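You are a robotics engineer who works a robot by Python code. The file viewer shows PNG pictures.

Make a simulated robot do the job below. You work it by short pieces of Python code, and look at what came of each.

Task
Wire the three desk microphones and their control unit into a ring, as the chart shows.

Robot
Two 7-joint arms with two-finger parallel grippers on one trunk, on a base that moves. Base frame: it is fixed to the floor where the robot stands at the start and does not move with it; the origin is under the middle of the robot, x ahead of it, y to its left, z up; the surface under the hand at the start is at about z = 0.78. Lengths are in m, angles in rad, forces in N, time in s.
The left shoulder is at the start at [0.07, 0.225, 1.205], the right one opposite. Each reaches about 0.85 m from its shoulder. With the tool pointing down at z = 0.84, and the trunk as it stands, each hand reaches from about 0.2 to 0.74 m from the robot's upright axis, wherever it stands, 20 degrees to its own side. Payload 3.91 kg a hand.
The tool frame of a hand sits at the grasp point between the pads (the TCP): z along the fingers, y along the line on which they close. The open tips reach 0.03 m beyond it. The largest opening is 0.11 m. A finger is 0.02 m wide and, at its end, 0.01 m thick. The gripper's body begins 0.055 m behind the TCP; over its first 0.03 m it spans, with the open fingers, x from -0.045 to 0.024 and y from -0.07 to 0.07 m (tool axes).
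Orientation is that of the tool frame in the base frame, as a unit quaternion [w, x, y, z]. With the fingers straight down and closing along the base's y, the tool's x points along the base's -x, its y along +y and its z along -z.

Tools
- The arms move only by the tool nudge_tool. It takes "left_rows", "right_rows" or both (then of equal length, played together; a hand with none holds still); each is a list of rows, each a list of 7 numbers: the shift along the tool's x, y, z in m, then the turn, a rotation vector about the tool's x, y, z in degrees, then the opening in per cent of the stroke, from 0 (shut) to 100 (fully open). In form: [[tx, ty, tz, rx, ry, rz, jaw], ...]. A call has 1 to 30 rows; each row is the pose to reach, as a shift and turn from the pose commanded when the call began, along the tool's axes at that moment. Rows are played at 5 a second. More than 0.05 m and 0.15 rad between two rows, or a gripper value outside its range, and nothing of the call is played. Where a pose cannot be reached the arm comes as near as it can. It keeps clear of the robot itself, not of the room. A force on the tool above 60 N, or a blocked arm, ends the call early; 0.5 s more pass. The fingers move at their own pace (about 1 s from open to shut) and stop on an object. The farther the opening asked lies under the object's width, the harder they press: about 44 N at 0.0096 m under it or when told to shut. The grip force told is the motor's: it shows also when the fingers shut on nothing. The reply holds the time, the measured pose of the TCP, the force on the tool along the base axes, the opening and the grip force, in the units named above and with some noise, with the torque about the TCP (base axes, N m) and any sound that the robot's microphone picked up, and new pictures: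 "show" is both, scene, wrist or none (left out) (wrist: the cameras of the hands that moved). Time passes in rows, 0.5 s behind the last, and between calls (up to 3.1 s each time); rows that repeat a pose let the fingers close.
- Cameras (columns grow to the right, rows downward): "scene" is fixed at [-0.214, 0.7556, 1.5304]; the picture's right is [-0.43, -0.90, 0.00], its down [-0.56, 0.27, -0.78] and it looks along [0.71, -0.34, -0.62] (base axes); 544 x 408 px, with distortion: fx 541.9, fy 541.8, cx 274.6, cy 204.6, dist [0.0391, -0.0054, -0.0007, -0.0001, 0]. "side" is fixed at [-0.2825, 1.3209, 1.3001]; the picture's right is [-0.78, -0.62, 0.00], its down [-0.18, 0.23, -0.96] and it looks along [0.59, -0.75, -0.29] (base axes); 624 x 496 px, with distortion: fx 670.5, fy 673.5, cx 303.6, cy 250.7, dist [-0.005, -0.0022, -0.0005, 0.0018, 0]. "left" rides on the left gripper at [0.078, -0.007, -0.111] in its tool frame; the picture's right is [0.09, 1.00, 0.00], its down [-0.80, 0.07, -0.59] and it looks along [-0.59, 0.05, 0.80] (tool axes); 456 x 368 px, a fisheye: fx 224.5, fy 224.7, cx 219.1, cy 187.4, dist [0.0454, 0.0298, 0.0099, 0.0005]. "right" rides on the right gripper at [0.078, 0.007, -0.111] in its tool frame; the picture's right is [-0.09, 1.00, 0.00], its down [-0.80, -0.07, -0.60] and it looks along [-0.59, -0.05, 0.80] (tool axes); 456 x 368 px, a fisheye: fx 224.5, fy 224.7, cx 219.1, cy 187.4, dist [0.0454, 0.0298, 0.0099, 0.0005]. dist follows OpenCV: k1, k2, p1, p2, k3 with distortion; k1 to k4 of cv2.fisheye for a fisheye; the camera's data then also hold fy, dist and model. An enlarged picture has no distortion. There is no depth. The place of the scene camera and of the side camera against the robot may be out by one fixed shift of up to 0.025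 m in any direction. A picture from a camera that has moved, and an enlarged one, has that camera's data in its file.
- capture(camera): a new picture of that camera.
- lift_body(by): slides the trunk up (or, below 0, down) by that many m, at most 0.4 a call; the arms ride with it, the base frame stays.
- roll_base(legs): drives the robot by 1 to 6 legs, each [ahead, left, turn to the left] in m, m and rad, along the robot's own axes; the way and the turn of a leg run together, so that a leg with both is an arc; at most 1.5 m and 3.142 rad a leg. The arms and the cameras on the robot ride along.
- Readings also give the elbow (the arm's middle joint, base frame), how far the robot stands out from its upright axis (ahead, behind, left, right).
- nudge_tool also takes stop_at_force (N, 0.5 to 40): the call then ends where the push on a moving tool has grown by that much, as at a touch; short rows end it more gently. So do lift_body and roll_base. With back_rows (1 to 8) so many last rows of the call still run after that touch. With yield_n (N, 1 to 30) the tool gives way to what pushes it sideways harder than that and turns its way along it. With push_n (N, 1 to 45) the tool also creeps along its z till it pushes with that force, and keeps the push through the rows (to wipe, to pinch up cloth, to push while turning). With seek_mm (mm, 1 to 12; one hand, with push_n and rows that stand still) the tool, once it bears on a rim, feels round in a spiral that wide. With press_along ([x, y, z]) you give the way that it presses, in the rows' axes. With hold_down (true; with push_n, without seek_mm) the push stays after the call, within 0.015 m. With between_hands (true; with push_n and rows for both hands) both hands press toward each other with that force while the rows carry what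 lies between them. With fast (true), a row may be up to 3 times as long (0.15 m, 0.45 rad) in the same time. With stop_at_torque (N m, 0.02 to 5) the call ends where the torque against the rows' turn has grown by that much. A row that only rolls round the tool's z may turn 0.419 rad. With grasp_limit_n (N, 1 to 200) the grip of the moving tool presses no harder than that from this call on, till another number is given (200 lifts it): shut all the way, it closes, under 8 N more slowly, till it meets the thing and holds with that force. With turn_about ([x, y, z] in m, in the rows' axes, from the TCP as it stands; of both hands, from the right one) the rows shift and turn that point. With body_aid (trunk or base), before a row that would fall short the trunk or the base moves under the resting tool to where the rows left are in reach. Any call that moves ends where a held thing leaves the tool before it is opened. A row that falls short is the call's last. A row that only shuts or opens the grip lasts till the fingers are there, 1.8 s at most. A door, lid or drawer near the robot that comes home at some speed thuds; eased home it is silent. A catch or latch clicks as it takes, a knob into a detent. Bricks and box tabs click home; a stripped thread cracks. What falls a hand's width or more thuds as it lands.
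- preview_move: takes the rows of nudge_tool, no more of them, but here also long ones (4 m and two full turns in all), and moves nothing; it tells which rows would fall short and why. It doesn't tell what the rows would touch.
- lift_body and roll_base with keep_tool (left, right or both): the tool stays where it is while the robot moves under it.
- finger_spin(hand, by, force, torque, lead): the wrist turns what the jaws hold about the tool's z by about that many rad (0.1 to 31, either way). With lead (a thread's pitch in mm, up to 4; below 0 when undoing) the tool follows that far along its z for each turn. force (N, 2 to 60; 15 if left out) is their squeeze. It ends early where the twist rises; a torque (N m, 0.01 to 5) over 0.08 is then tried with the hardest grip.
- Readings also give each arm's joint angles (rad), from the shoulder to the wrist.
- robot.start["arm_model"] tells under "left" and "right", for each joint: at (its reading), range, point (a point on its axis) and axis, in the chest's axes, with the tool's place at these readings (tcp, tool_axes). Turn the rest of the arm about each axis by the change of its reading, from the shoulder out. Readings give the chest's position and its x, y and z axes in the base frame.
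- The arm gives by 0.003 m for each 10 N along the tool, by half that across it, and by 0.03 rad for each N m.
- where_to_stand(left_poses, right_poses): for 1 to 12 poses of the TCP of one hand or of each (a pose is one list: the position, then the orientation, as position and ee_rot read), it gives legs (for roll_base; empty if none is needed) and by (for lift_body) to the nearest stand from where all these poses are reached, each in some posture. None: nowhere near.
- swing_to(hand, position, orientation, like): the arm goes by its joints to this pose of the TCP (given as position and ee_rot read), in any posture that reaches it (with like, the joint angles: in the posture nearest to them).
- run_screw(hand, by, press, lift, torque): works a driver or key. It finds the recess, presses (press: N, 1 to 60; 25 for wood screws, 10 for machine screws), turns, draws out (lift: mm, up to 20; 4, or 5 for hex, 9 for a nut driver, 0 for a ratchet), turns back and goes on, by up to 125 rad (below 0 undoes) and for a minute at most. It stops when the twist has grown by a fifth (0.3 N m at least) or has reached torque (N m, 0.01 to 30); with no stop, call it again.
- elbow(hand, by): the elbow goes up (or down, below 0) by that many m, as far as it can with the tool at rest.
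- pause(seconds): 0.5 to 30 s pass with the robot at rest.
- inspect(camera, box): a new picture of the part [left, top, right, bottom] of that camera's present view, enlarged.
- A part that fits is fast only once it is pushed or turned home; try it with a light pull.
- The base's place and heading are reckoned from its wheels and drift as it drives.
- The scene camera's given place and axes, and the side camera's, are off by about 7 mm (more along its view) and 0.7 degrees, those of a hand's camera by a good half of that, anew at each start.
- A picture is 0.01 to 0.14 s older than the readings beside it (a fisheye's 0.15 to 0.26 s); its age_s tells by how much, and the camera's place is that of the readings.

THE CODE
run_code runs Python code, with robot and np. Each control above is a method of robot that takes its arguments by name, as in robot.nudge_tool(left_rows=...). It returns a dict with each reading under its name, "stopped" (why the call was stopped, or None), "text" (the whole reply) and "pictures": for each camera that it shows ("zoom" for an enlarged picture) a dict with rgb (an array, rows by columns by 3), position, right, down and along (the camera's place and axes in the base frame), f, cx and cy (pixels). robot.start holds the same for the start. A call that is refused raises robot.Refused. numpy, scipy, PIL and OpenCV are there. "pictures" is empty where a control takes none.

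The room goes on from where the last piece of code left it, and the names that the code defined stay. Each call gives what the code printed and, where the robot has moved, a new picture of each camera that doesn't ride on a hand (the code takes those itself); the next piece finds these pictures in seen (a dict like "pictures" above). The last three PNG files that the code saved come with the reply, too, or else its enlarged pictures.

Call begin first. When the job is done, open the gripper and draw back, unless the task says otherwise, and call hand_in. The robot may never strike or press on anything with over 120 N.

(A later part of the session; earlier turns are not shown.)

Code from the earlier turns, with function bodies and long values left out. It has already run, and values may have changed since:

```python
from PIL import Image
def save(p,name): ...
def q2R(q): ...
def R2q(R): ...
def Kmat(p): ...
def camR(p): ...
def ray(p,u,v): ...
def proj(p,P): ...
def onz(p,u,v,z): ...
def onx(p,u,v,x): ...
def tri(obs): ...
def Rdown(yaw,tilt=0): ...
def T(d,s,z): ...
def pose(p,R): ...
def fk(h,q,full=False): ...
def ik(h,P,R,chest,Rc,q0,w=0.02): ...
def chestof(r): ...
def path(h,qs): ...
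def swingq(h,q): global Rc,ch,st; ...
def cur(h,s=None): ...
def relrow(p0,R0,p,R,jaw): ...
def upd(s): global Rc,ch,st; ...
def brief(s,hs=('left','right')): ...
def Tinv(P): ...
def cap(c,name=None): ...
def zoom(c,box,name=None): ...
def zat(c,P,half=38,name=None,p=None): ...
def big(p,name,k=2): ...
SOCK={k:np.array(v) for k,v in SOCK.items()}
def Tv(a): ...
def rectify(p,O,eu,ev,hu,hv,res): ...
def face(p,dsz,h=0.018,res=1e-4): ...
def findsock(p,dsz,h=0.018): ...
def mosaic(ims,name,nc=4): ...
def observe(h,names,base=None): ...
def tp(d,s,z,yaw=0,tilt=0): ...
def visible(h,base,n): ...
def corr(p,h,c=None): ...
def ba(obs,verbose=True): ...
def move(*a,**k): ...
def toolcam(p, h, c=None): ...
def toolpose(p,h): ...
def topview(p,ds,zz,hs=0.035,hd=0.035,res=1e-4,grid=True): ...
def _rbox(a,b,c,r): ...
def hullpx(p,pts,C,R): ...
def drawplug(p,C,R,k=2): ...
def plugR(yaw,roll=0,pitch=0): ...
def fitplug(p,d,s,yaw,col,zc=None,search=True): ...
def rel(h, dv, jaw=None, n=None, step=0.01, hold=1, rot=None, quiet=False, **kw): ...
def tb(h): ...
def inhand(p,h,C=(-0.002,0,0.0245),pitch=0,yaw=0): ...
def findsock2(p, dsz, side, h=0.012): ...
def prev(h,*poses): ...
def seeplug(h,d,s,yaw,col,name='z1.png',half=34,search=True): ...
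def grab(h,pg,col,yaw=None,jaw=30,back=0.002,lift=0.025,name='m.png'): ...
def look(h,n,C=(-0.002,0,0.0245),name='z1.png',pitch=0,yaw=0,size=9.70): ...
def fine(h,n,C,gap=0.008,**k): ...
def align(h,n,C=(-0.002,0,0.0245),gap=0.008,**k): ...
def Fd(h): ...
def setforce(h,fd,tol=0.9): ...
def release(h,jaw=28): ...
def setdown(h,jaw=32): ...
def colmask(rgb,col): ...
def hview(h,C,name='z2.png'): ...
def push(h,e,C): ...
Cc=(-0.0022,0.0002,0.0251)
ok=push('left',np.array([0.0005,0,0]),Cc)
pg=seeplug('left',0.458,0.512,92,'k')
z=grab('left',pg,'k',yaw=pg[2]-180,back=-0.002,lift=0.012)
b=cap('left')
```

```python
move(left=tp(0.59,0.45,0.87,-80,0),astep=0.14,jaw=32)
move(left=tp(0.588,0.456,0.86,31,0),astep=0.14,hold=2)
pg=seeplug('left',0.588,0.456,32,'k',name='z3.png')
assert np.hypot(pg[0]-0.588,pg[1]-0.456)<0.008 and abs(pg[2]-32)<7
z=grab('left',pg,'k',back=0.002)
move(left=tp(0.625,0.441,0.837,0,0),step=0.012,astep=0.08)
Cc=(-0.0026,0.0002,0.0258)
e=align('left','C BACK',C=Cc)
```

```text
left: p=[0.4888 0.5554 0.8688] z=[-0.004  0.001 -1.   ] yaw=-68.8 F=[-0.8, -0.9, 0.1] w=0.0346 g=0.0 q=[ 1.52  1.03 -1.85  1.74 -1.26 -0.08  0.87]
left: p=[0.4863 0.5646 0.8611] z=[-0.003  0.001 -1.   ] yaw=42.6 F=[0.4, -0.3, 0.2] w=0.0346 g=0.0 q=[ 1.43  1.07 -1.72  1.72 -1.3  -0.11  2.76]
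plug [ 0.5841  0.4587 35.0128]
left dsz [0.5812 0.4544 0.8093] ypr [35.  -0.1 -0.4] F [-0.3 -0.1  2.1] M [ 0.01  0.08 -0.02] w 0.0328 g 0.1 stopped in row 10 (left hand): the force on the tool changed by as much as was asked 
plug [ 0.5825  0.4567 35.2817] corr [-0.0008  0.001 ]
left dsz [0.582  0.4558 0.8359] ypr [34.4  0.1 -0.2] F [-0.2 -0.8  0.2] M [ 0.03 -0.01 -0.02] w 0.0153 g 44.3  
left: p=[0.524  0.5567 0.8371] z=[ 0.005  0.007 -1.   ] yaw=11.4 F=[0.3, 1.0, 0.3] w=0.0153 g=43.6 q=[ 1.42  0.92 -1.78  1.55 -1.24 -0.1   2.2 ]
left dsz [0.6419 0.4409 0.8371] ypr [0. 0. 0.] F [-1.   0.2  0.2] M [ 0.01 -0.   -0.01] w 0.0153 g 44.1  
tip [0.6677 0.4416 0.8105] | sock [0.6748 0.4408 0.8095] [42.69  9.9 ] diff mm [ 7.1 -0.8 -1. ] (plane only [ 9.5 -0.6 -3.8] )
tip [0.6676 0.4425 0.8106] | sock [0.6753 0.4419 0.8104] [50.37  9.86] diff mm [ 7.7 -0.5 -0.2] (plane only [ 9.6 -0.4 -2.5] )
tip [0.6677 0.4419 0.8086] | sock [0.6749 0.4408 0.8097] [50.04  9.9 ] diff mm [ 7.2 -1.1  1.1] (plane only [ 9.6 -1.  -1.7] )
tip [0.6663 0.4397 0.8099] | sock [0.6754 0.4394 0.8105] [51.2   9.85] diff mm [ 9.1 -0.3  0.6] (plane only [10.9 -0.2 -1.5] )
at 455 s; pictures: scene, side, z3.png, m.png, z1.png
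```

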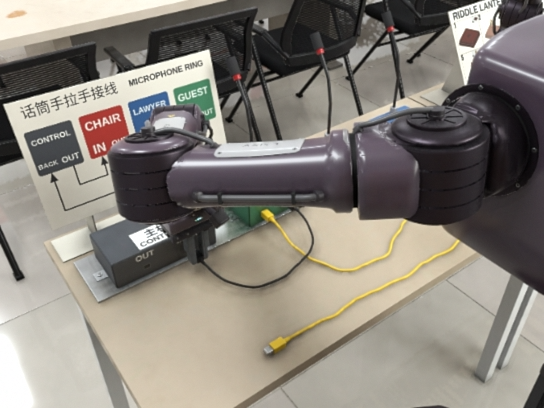

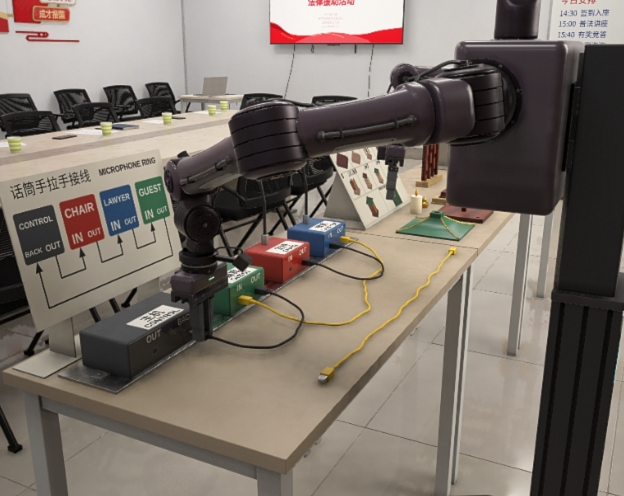

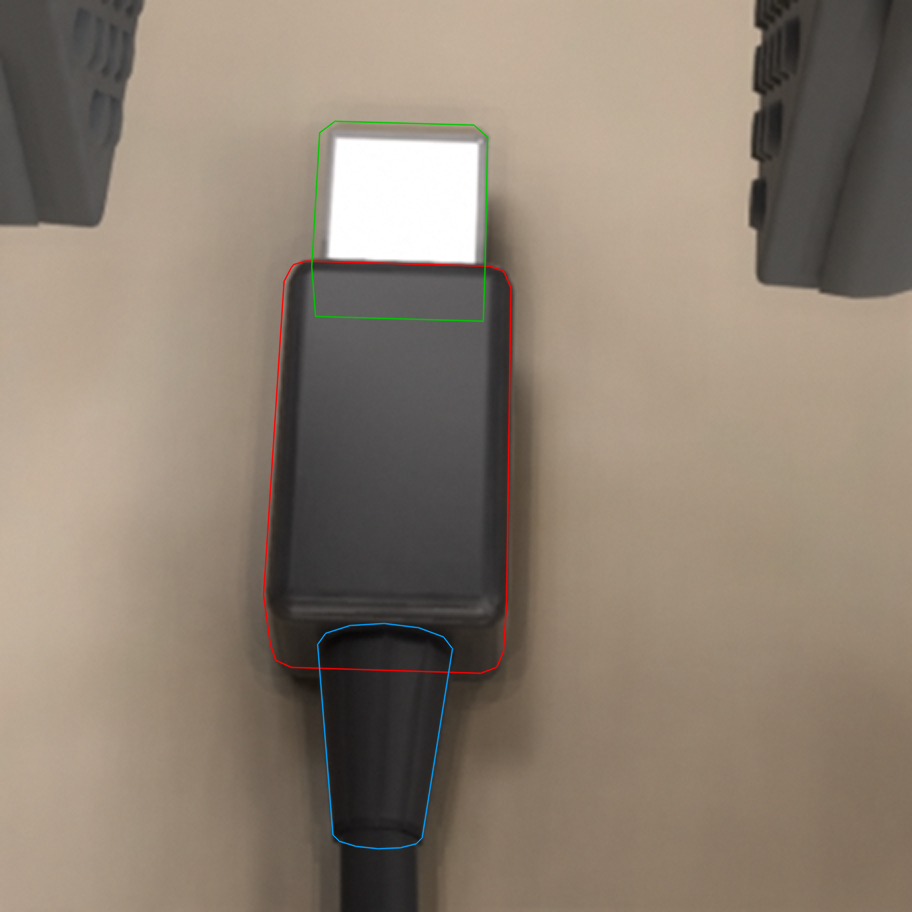

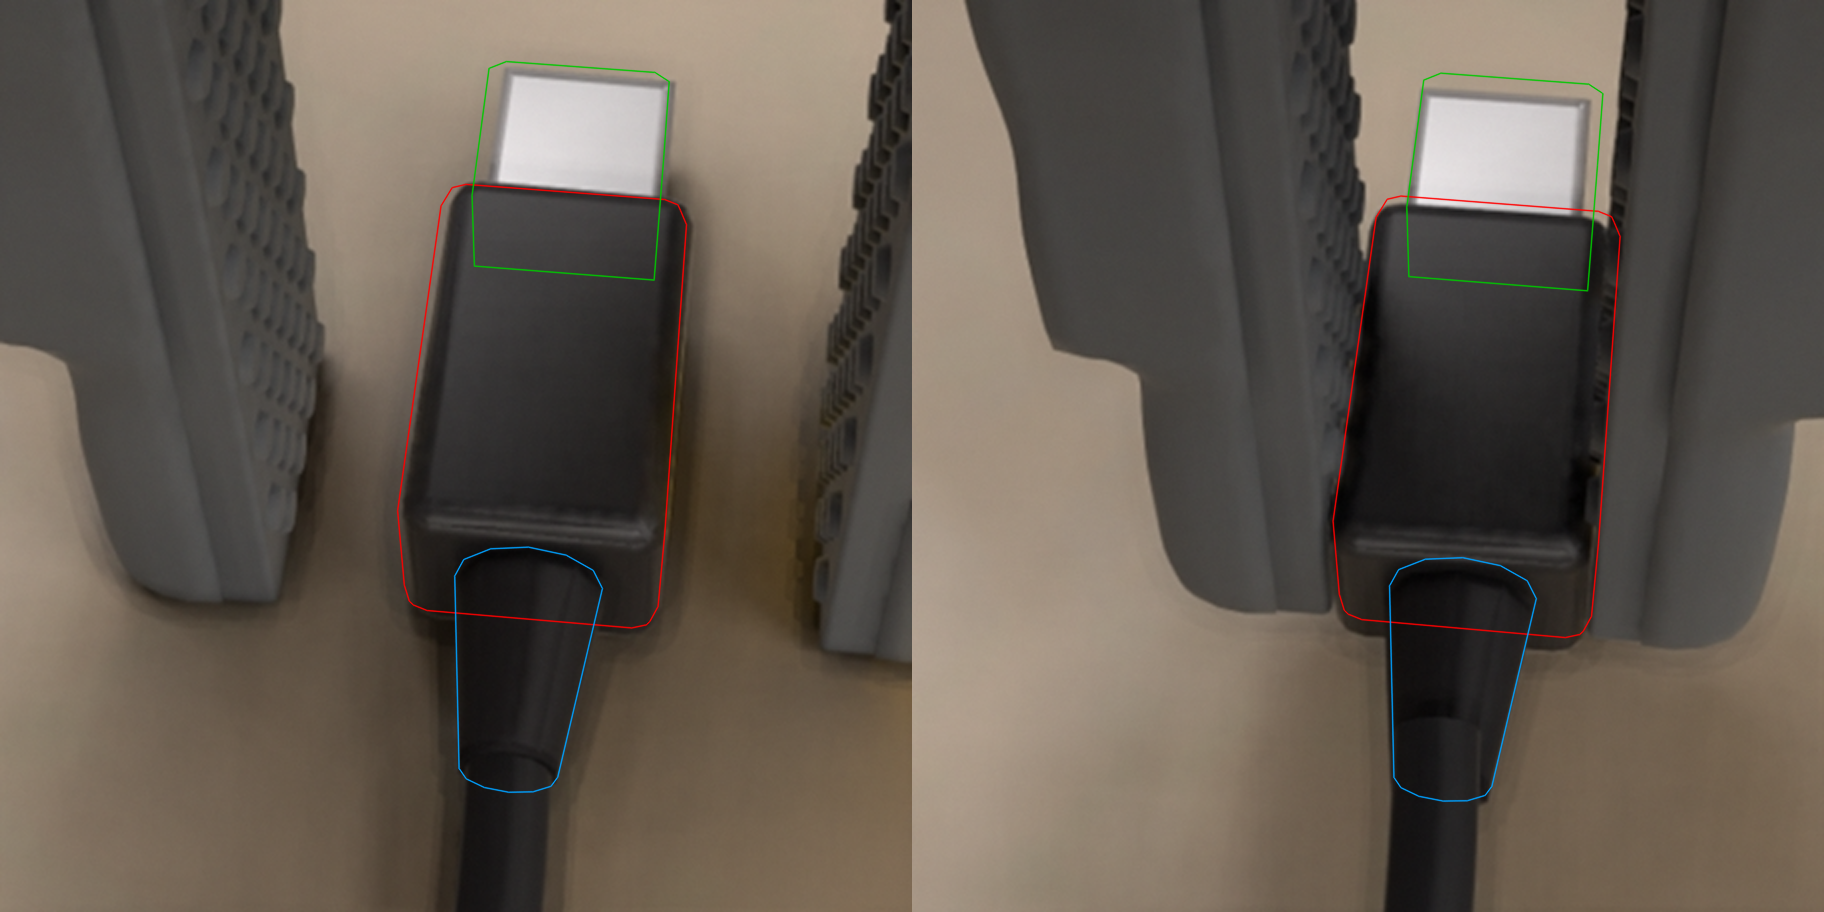

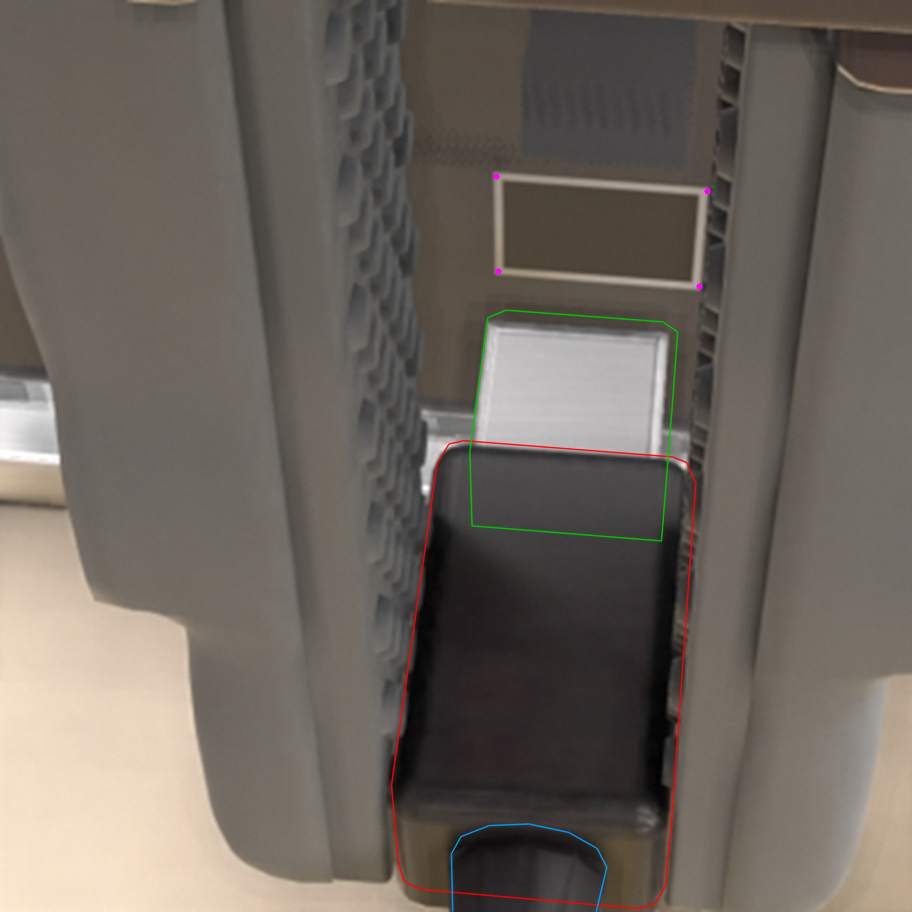

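```python
SOCK['C BACK'][0]=0.675; SOCK['C OUT'][[0,2]]=[0.6752,0.810]
e,z=look('left','C BACK',(-0.002,0.0004,0.0258))
rel('left',[0,e[1],e[2]],hold=2,quiet=True)
ok=push('left',e,Cc); print(ok)
```

```text
tip [0.6662 0.4397 0.81  ] | sock [0.6749 0.4404 0.8098] [49.86  9.71] diff mm [ 8.7  0.7 -0.2] (plane only [ 8.8  0.8 -0.3] )
left dsz [0.6569 0.4405 0.8373] ypr [-0.1  0.5  0. ] F [-1.4  0.9  1.4] M [0.01 0.04 0.04] w 0.0153 g 43.6 stopped in row 23 (left hand): the force on the tool changed by as much as was asked 
depth mm 8.026804851400948
left dsz [0.6612 0.4393 0.8373] ypr [ 0.2  0.9 -0.1] F [-15.7  -1.1   5.2] M [-0.02  0.26 -0.05] w 0.0153 g 43.8  ['heard: snap']
depth mm 12.279496994663909
True
at 465 s; pictures: scene, side, z1.png, z2.png
```

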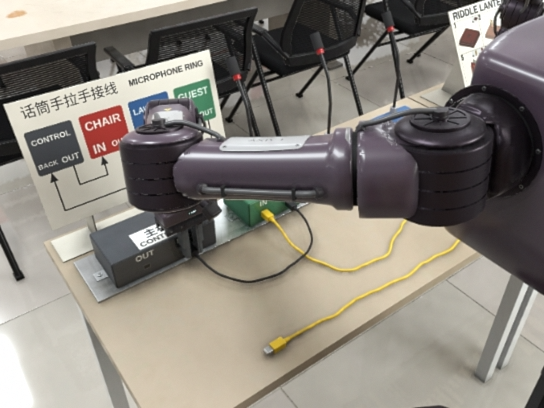

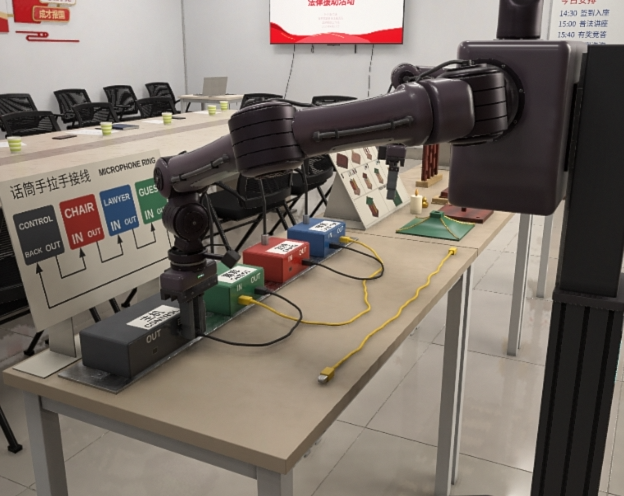

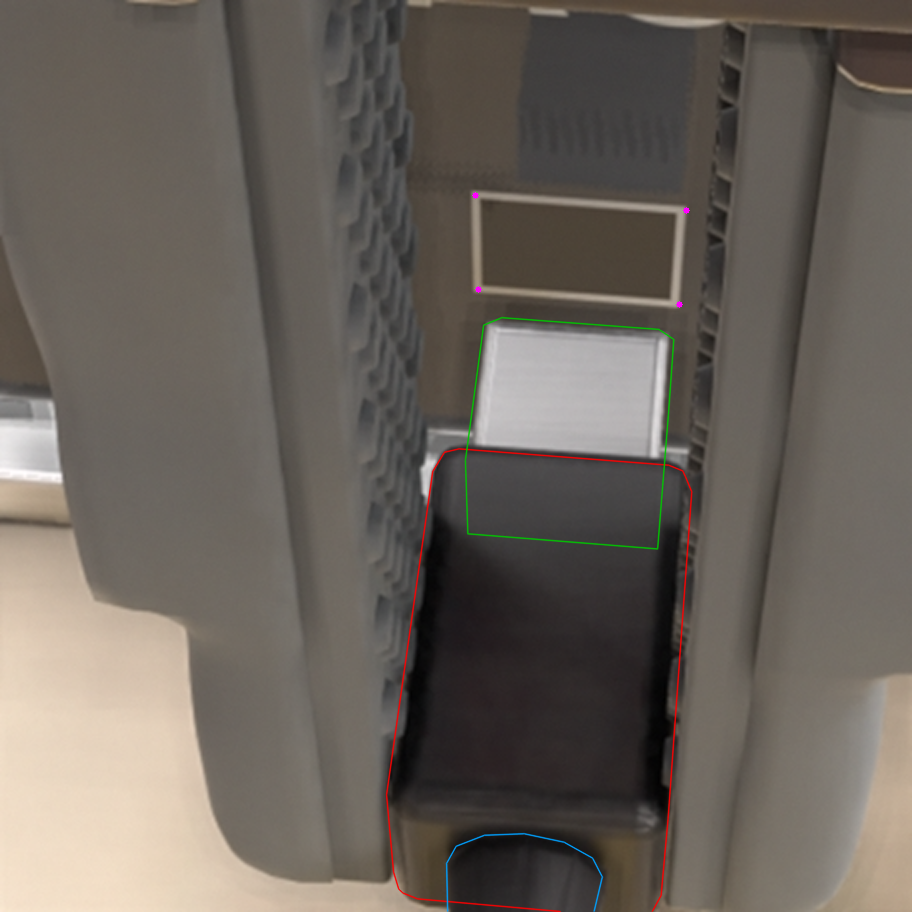

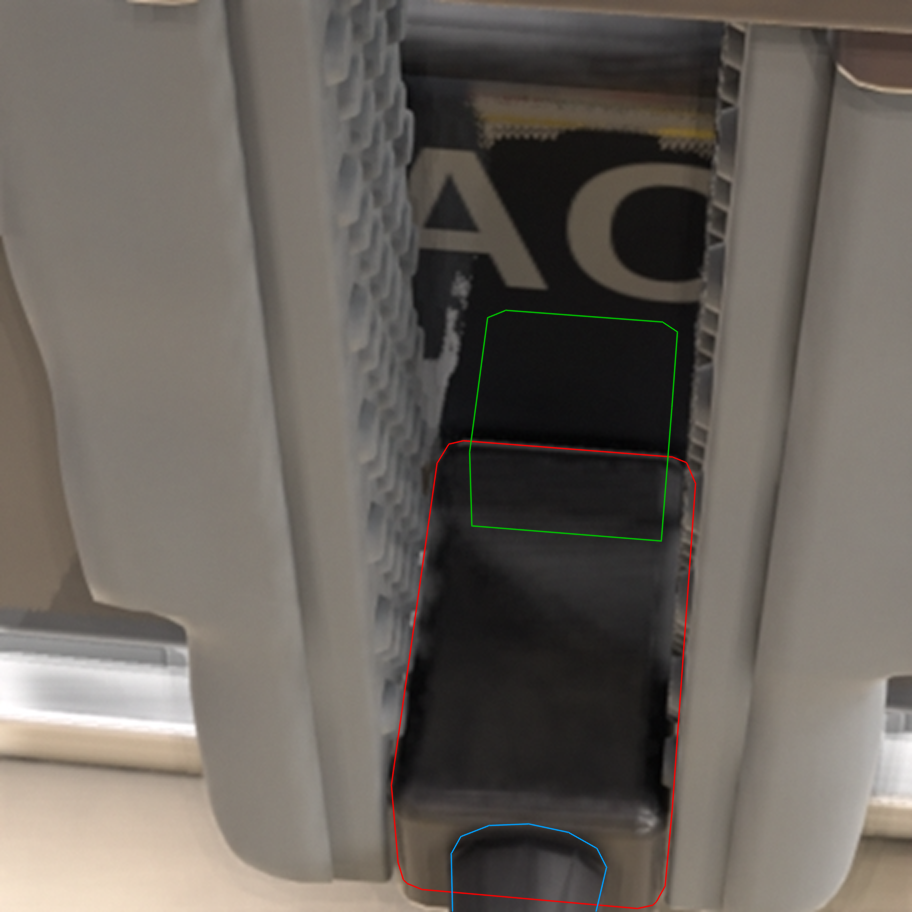

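```python
release('left')
z=zat('left',Tv([0.66,0.44,0.81]),half=45); big(z['rgb'][::-1,::-1],'z2.png')
move(left=tp(0.5,0.44,0.88,-60,0),jaw=32)
if prev('left',tp(0.398,0.428,0.855,-90,0),tp(0.398,0.428,0.811,-90,0),tp(0.45,0.58,0.824,-110,0),tp(0.61,0.56,0.824,-170,0)):
    move(left=tp(0.398,0.428,0.855,-90,0),hold=2)
    pg=seeplug('left',0.398,0.428,90,'y')
```

```text
left dsz [0.6607 0.4394 0.8369] ypr [ 0.4  0.  -0.2] F [ 1.3 -0.9  1.2] M [-0.02 -0.05 -0.09] w 0.0153 g 44.3  
left dsz [0.6607 0.4394 0.8369] ypr [ 0.4  0.  -0.2] F [-0.4 -1.5 -0.8] M [-0.04 -0.01 -0.03] w 0.0153 g 43.6  
moved under pull mm 0.0
left dsz [0.6607 0.4394 0.8369] ypr [ 0.4  0.  -0.2] F [-1.3  0.1  2.4] M [ 0.01  0.03 -0.03] w 0.0153 g 44.2  
left dsz [0.658  0.4388 0.888 ] ypr [ 0.5  0.  -0.1] F [-0.1  0.6 -0.3] M [ 0.02 -0.    0.  ] w 0.0306 g 0.0  
left: p=[0.4031 0.5331 0.8782] z=[-0.002  0.001 -1.   ] yaw=-48.7 F=[-0.2, 0.5, 0.0] w=0.0357 g=0.1 q=[ 1.63  1.24 -1.97  2.1  -1.26 -0.15  1.35]
every row is in reach
left: p=[0.3037 0.4969 0.8542] z=[-0.003  0.003 -1.   ] yaw=-78.4 F=[-0.4, 0.4, -0.1] w=0.0357 g=0.1 q=[ 1.51  1.43 -2.04  2.38 -1.19 -0.38  0.88]
plug [ 0.3974  0.4289 90.3646]
at 488 s; pictures: scene, side, z2.png, z1.png
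```

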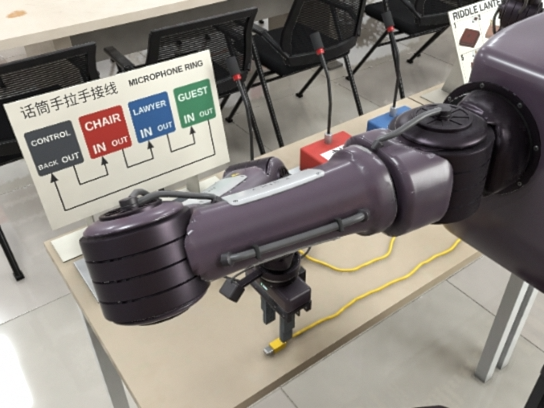

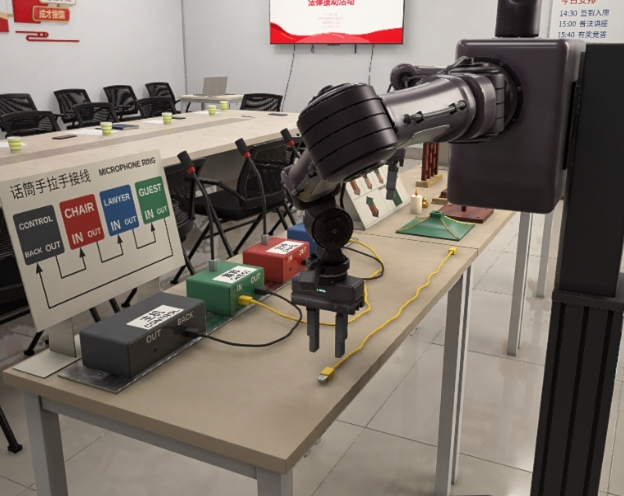

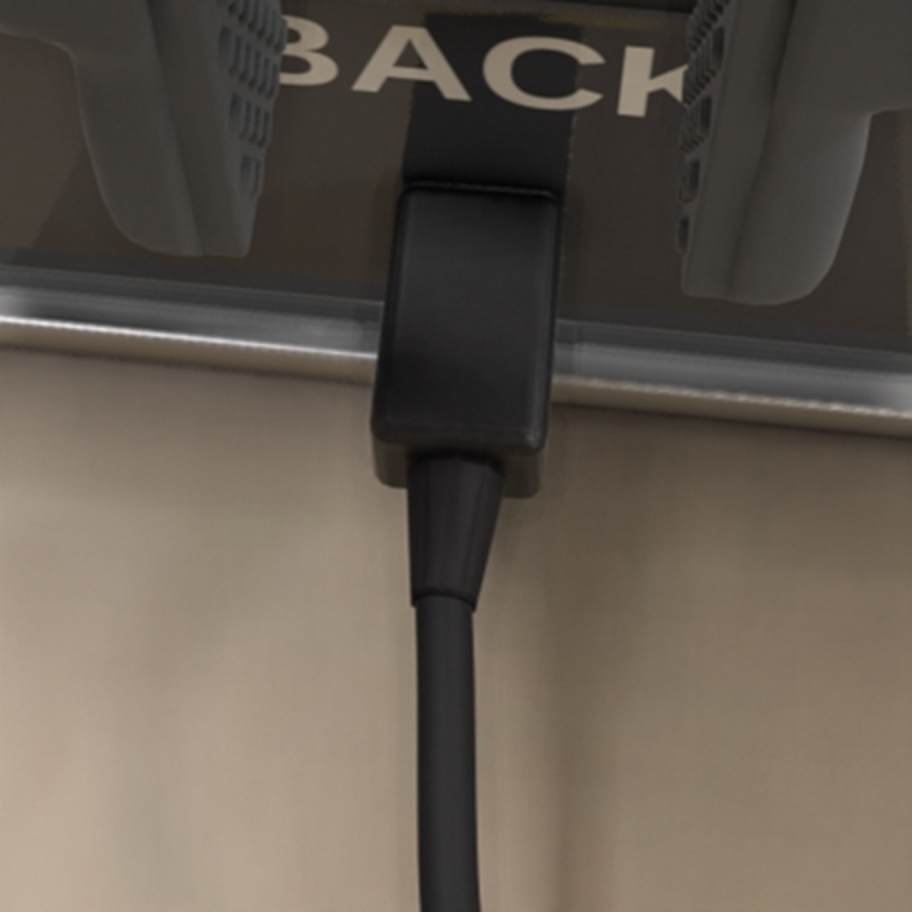

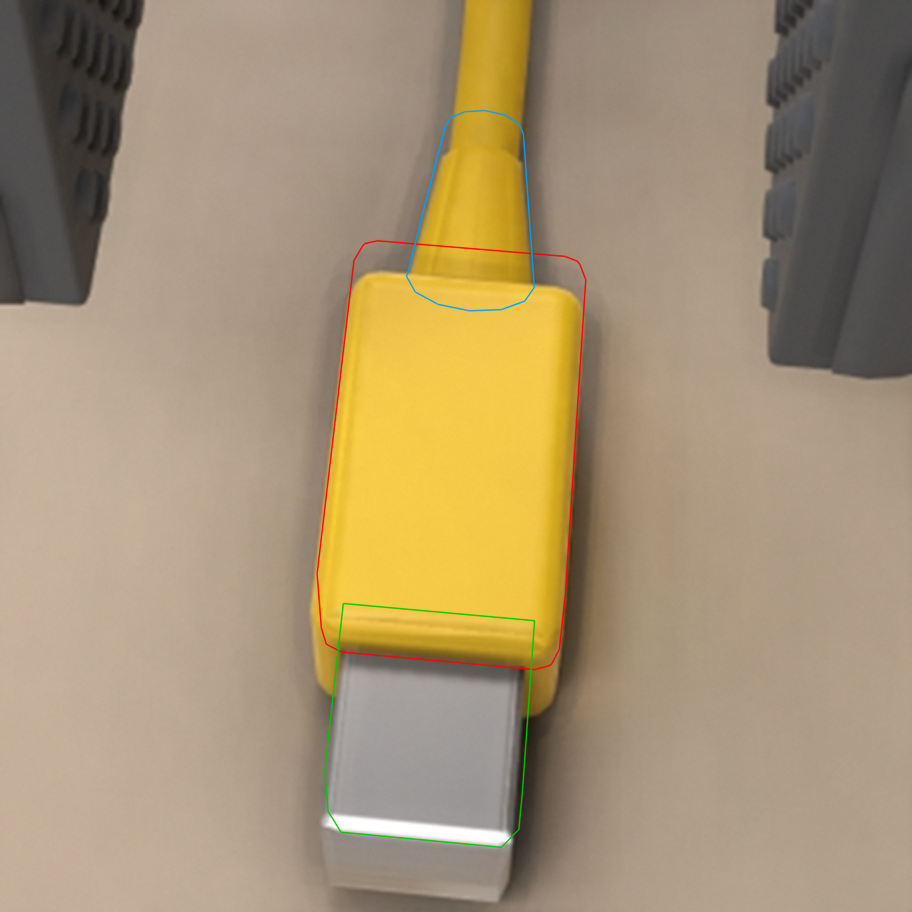

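```python
z=grab('left',pg,'y',yaw=pg[2]-180,back=-0.002,lift=0.012)
move(left=tp(0.45,0.58,0.824,-110,0),step=0.012,astep=0.07)
move(left=tp(0.60,0.575,0.824,-160,0),step=0.012,astep=0.07)
move(left=tp(0.59,0.53,0.824,-185,0),step=0.012,astep=0.07)
setdown('left',jaw=45)
move(left=tp(0.59,0.55,0.88,-80,0),astep=0.14,jaw=60)
b=cap('left'); Image.fromarray(topview(corr(b,'left'),(0.55,0.5),0.787,hs=0.2,hd=0.15,res=4e-4)).save('t.png')
```

```text
left dsz [0.3976 0.4275 0.8097] ypr [-89.9   0.1   0.1] F [-0.4 -0.9  2. ] M [0.   0.01 0.01] w 0.0326 g 0.1 stopped in row 13 (left hand): the force on the tool changed by as much as was asked 
plug [ 0.3972  0.4271 90.2061] corr [-0.0021 -0.0011]
left dsz [0.3956 0.4274 0.8232] ypr [-89.9   0.1   0.1] F [-0.7  0.2  0.4] M [-0.01 -0.01 -0.02] w 0.0148 g 43.5  
left: p=[0.3253 0.6569 0.823 ] z=[-0.003 -0.003 -1.   ] yaw=-98.4 F=[0.8, 0.0, -0.5] w=0.0148 g=44.0 q=[ 1.43  1.6  -1.96  1.93 -1.07 -0.18 -0.06]
left: p=[0.474  0.6838 0.8242] z=[ 0.  0. -1.] yaw=-148.5 F=[0.0, 0.1, 0.0] w=0.0148 g=44.1 q=[ 1.51  1.13 -1.99  1.44 -1.09  0.04 -0.9 ]
left: p=[0.4735 0.6353 0.8243] z=[ 0.002 -0.004 -1.   ] yaw=-173.8 F=[0.4, -0.1, 0.1] w=0.0148 g=43.9 q=[ 1.52  1.11 -2.01  1.57 -1.08 -0.02 -1.2 ]
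left dsz [0.5907 0.5286 0.8097] ypr [174.7   0.1   0.2] F [-0.4  0.8  0.5] M [-0.03  0.01  0.01] w 0.0148 g 43.8 stopped in row 8 (left hand): the force on the tool changed by as much as was asked 
left dsz [0.5907 0.529  0.8717] ypr [174.8   0.1   0.1] F [ 0.8 -0.7  0.6] M [ 0.01 -0.01 -0.02] w 0.0496 g 0.2  
left: p=[0.4692 0.6549 0.88  ] z=[-0.003  0.002 -1.   ] yaw=-68.4 F=[0.3, 1.0, -1.0] w=0.0656 g=0.2 q=[ 1.44  1.21 -1.72  1.59 -1.3  -0.05  0.56]
at 515 s; pictures: scene, side, m.png, t.png
```

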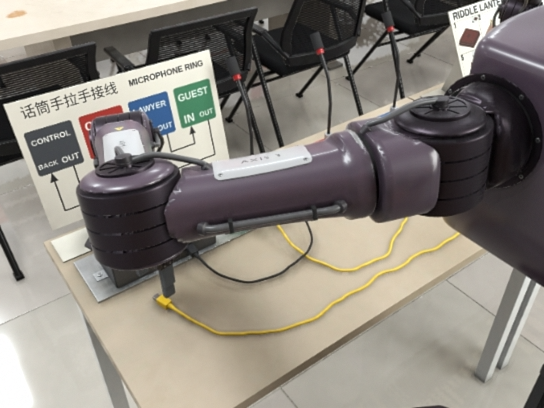

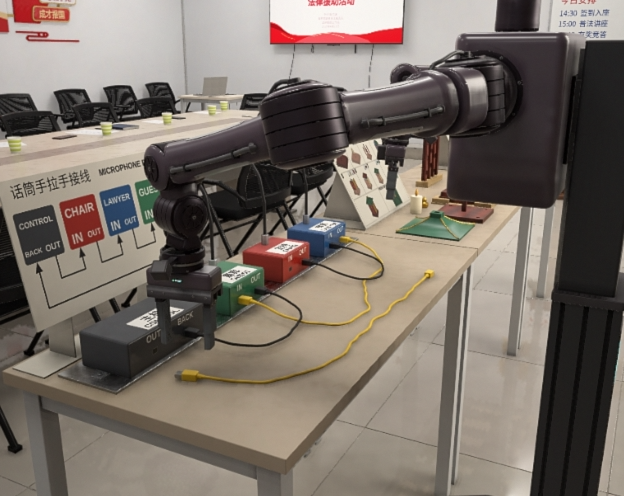

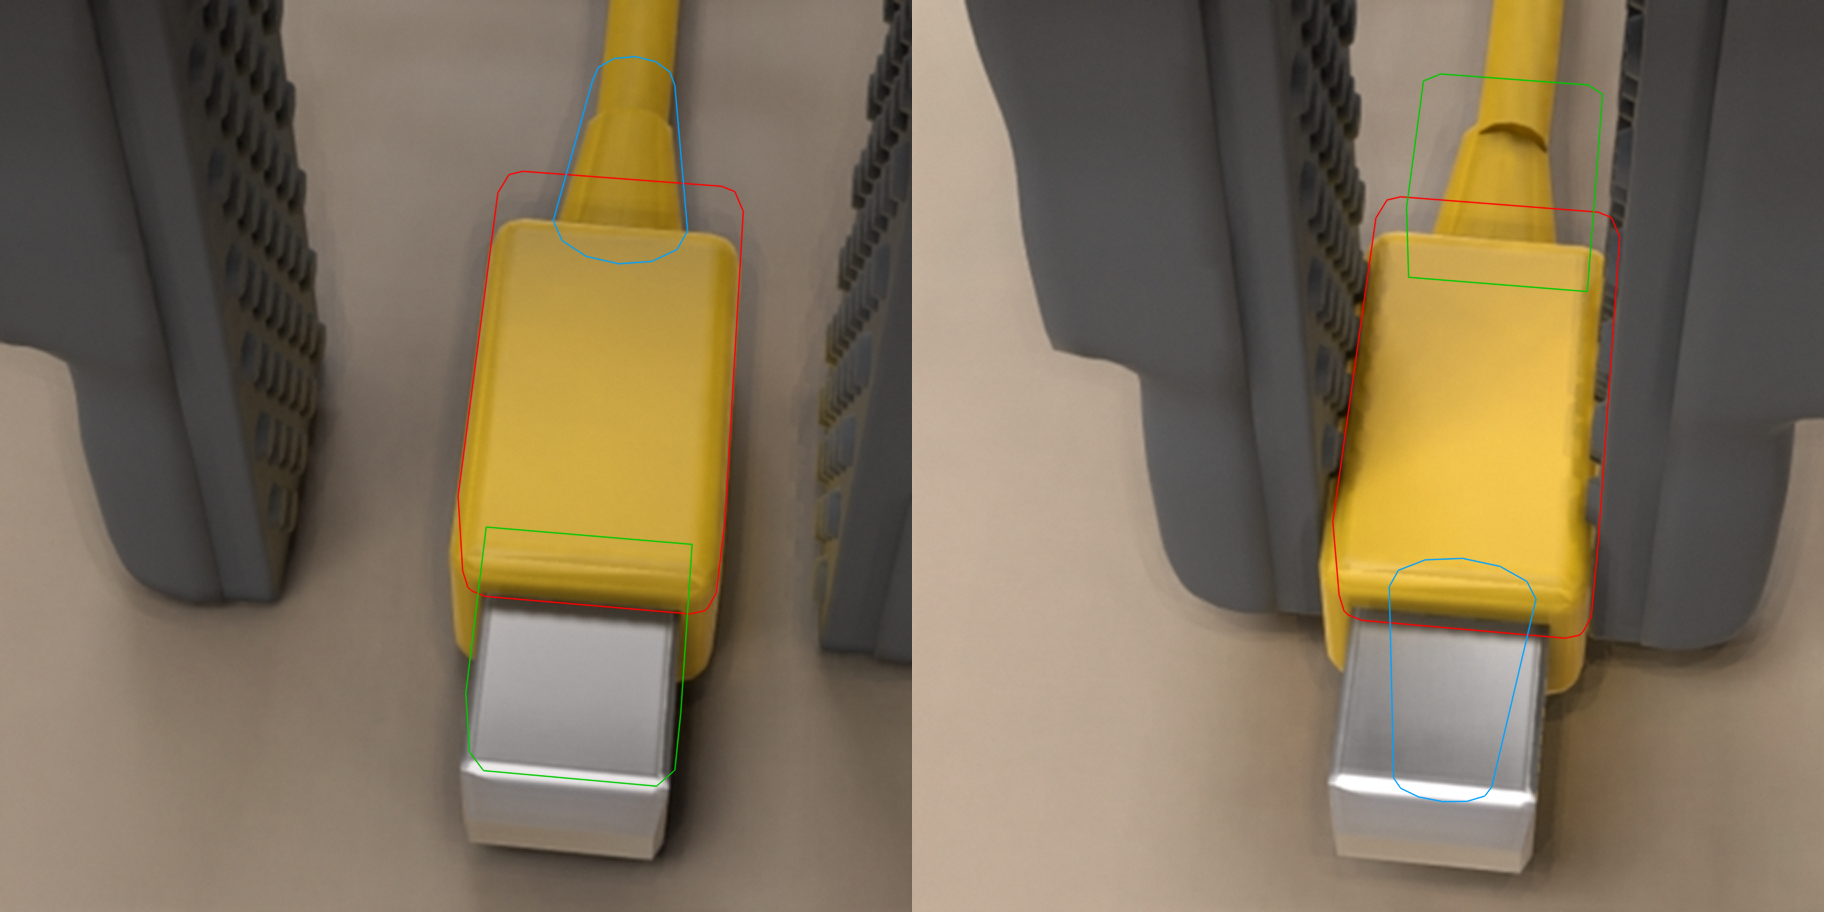

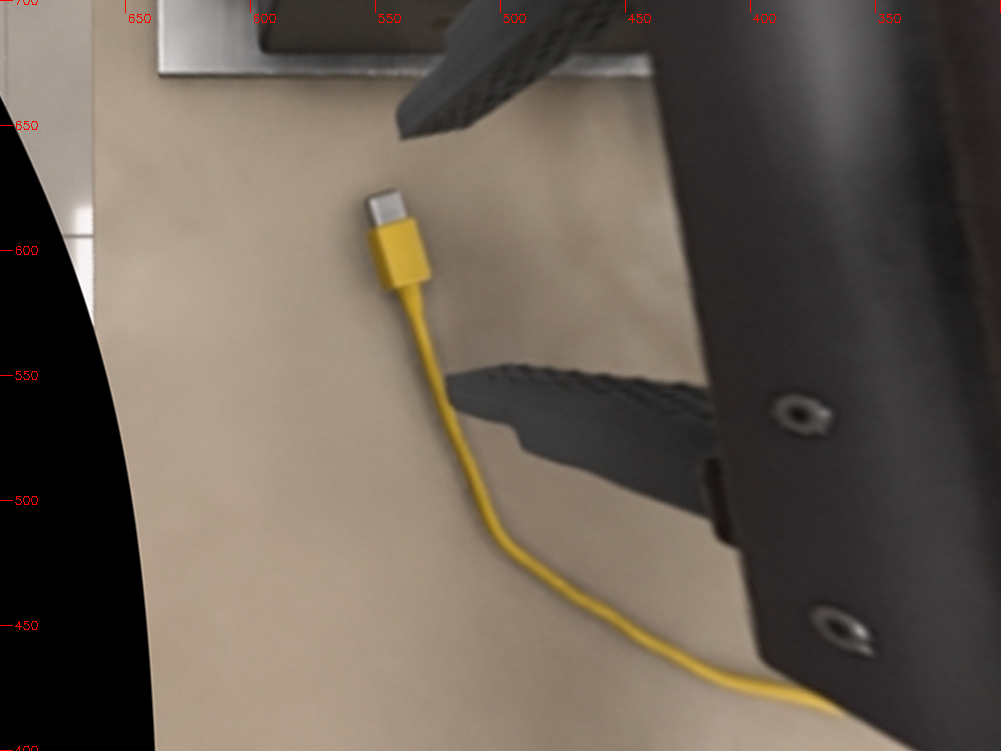

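```python
move(left=tp(0.598,0.54,0.86,15,0),astep=0.14,hold=2,jaw=32)
pg=seeplug('left',0.598,0.54,15,'y',name='z3.png')
assert np.hypot(pg[0]-0.598,pg[1]-0.54)<0.008 and abs(pg[2]-15)<7
z=grab('left',pg,'y',back=0.0018)
move(left=tp(0.625,0.53,0.837,0,0),step=0.012,astep=0.08)
Cc=(-0.0024,0.0003,0.0257)
e=align('left','C OUT',C=Cc)
```

```text
left: p=[0.4795 0.6475 0.8585] z=[ 0.    -0.002 -1.   ] yaw=26.2 F=[0.5, -0.4, -0.7] w=0.0357 g=0.1 q=[ 1.31  1.16 -1.61  1.54 -1.28 -0.09  2.2 ]
plug [ 0.5973  0.537  16.4819]
left dsz [0.5963 0.5381 0.8104] ypr [16.4  0.2 -0.1] F [-0.4 -0.1  0.3] M [-0.01 -0.02  0.  ] w 0.0329 g 0.0 stopped in row 12 (left hand): the force on the tool changed by as much as was asked 
plug [ 0.5961  0.5378 16.4766] corr [-0.0024 -0.0005]
left dsz [0.5929 0.5361 0.8365] ypr [16.4  0.2 -0.1] F [-0.6  0.2  0.2] M [ 0.01 -0.    0.05] w 0.0147 g 44.6  
left: p=[0.5072 0.6443 0.8369] z=[-0.004  0.002 -1.   ] yaw=11.7 F=[0.1, -0.5, -0.3] w=0.0147 g=43.9 q=[ 1.28  1.04 -1.62  1.39 -1.25 -0.09  1.92]
left dsz [0.6403 0.5309 0.8369] ypr [-0.2 -0.2 -0.1] F [-1.  -0.9  0. ] M [-0.02 -0.03  0.04] w 0.0147 g 43.7  
tip [0.6667 0.532  0.8089] | sock [0.675  0.5305 0.8088] [32.24  9.72] diff mm [ 8.3 -1.5 -0.1] (plane only [ 8.5 -1.5 -0.3] )
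tip [0.6685 0.53   0.8098] | sock [0.6766 0.5297 0.8102] [35.62  9.58] diff mm [ 8.1 -0.3  0.4] (plane only [ 6.7 -0.4  2.1] )
at 530 s; pictures: scene, side, z3.png, m.png, z1.png
```

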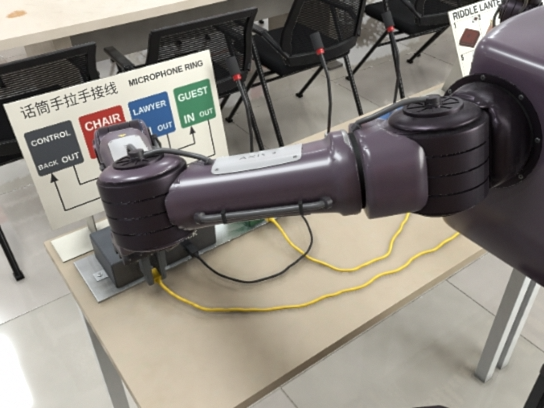

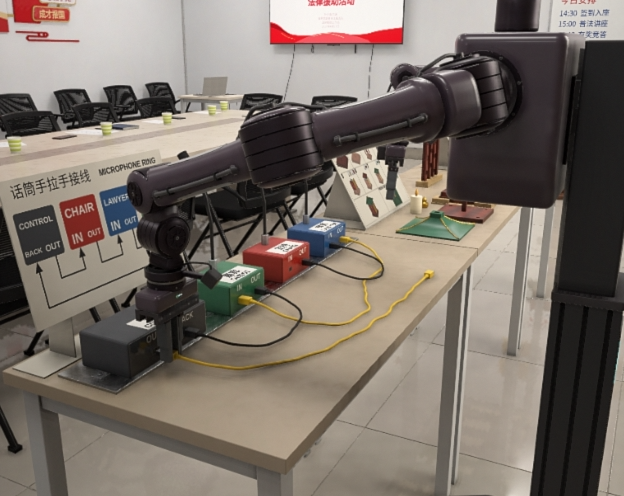

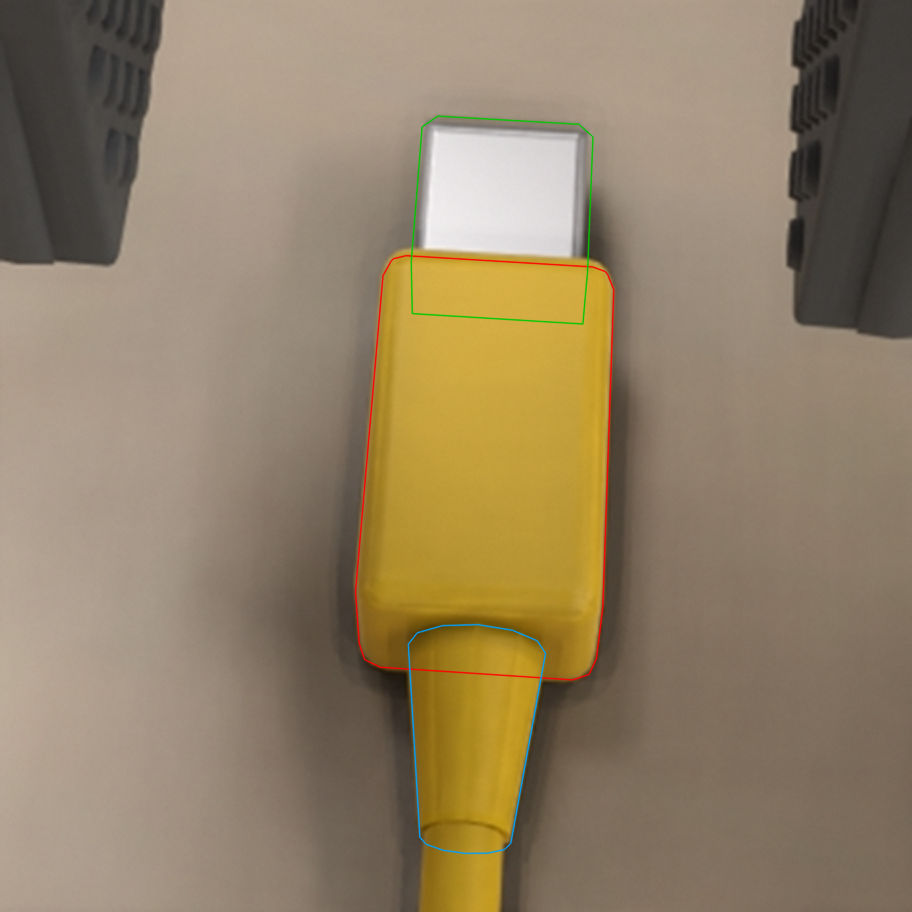

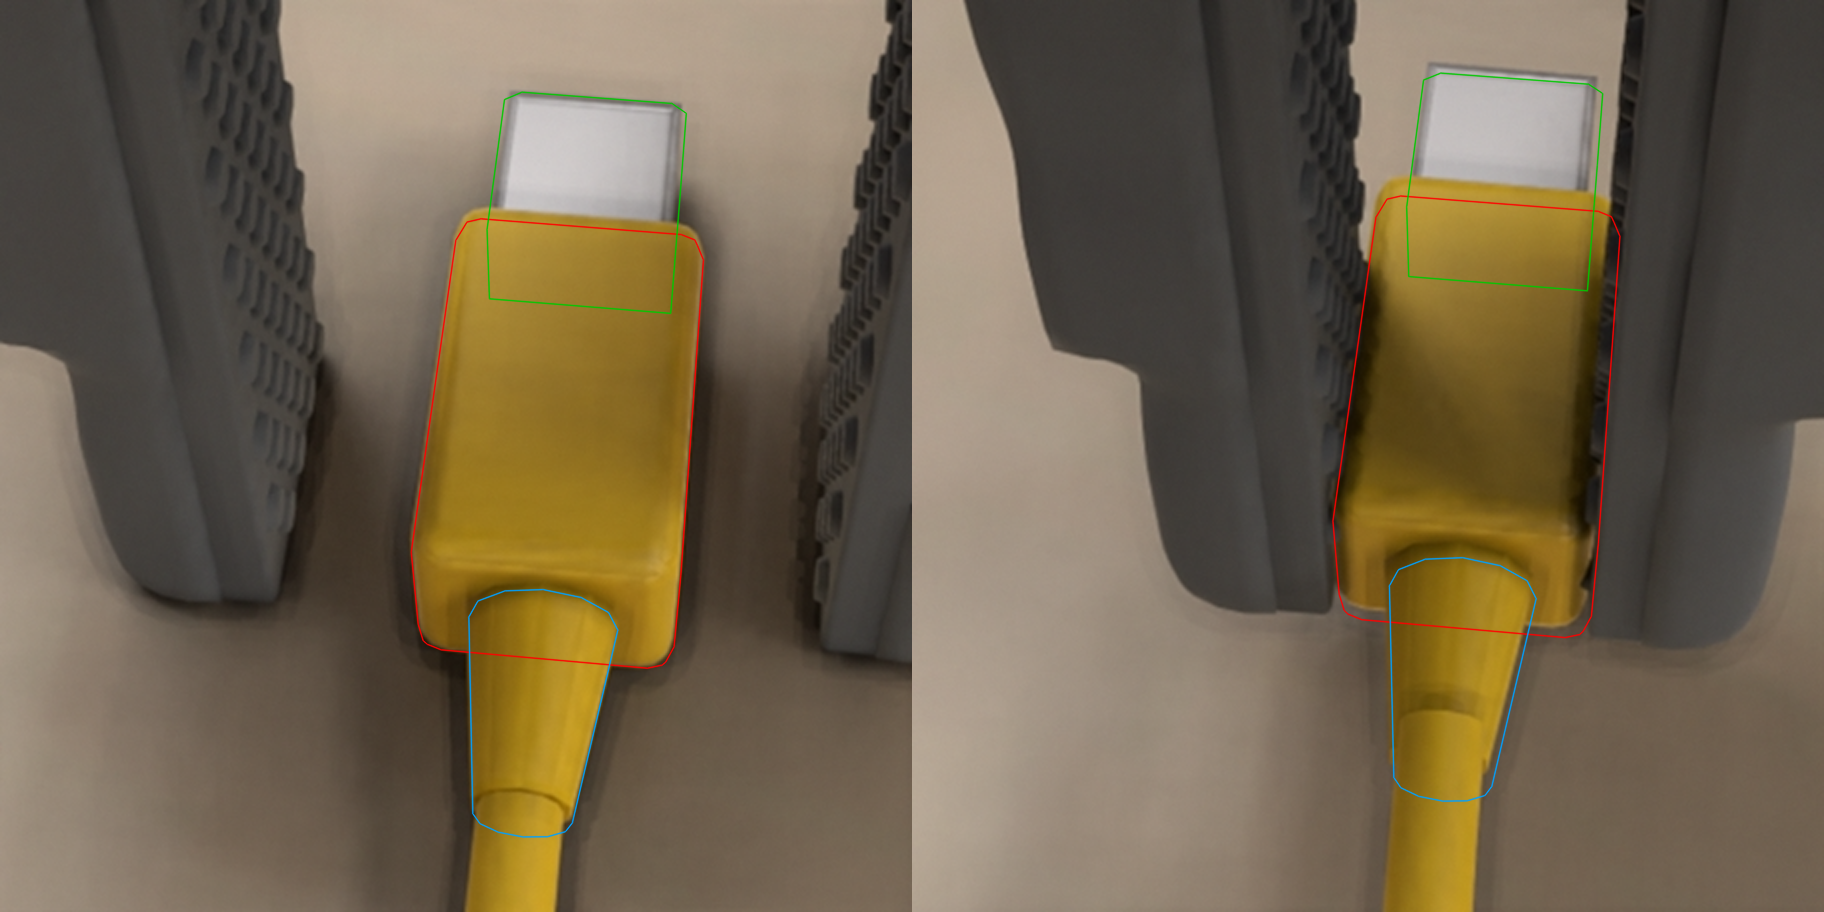

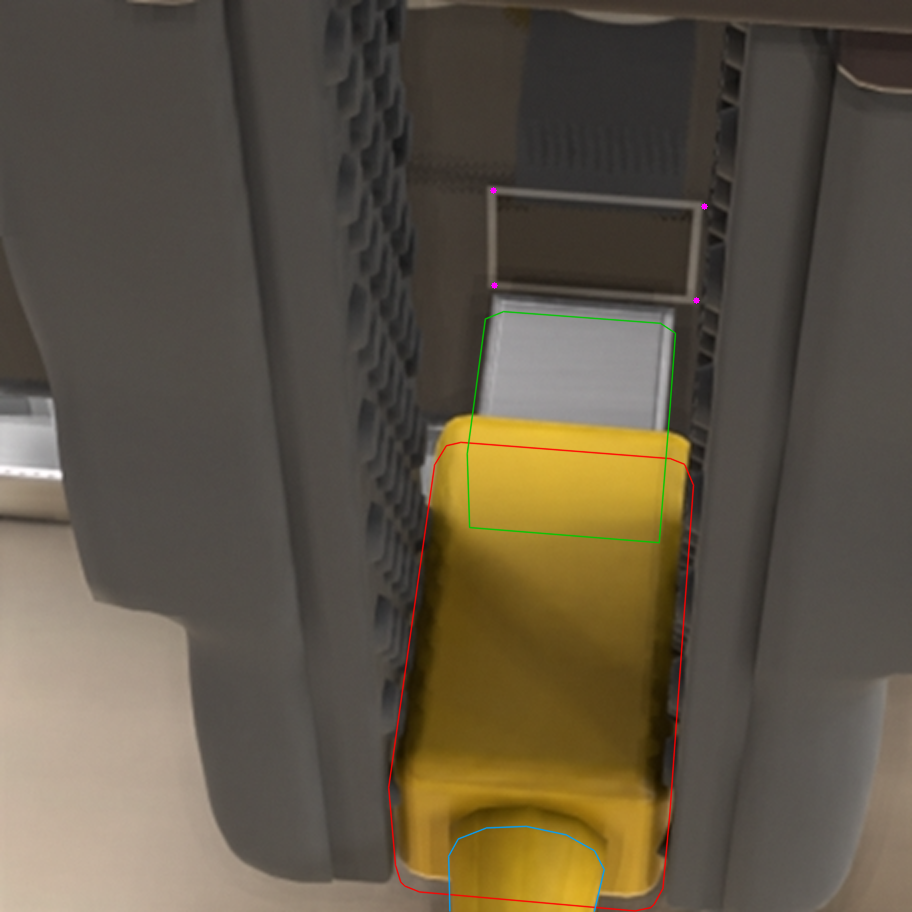

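```python
Cc=(-0.004,0.0003,0.0256)
rel('left',[0,-0.0001,0.0003],hold=2,quiet=True)
ok=push('left',np.array([0.0065,0,0]),Cc); print(ok)
```

```text
left dsz [0.657  0.5297 0.8368] ypr [-0.2  0.4 -0.1] F [-3.8 -0.6  2.4] M [-0.03 -0.03 -0.01] w 0.0147 g 44.6 stopped in row 21 (left hand): the force on the tool changed by as much as was asked 
depth mm 8.87381837709495
left dsz [0.6603 0.5298 0.8354] ypr [-0.1  0.4  0.2] F [-9.6 -1.4  3.8] M [0.03 0.18 0.05] w 0.0147 g 44.1  ['heard: snap']
depth mm 12.149099957743665
True
at 539 s; pictures: scene, side, z2.png
```

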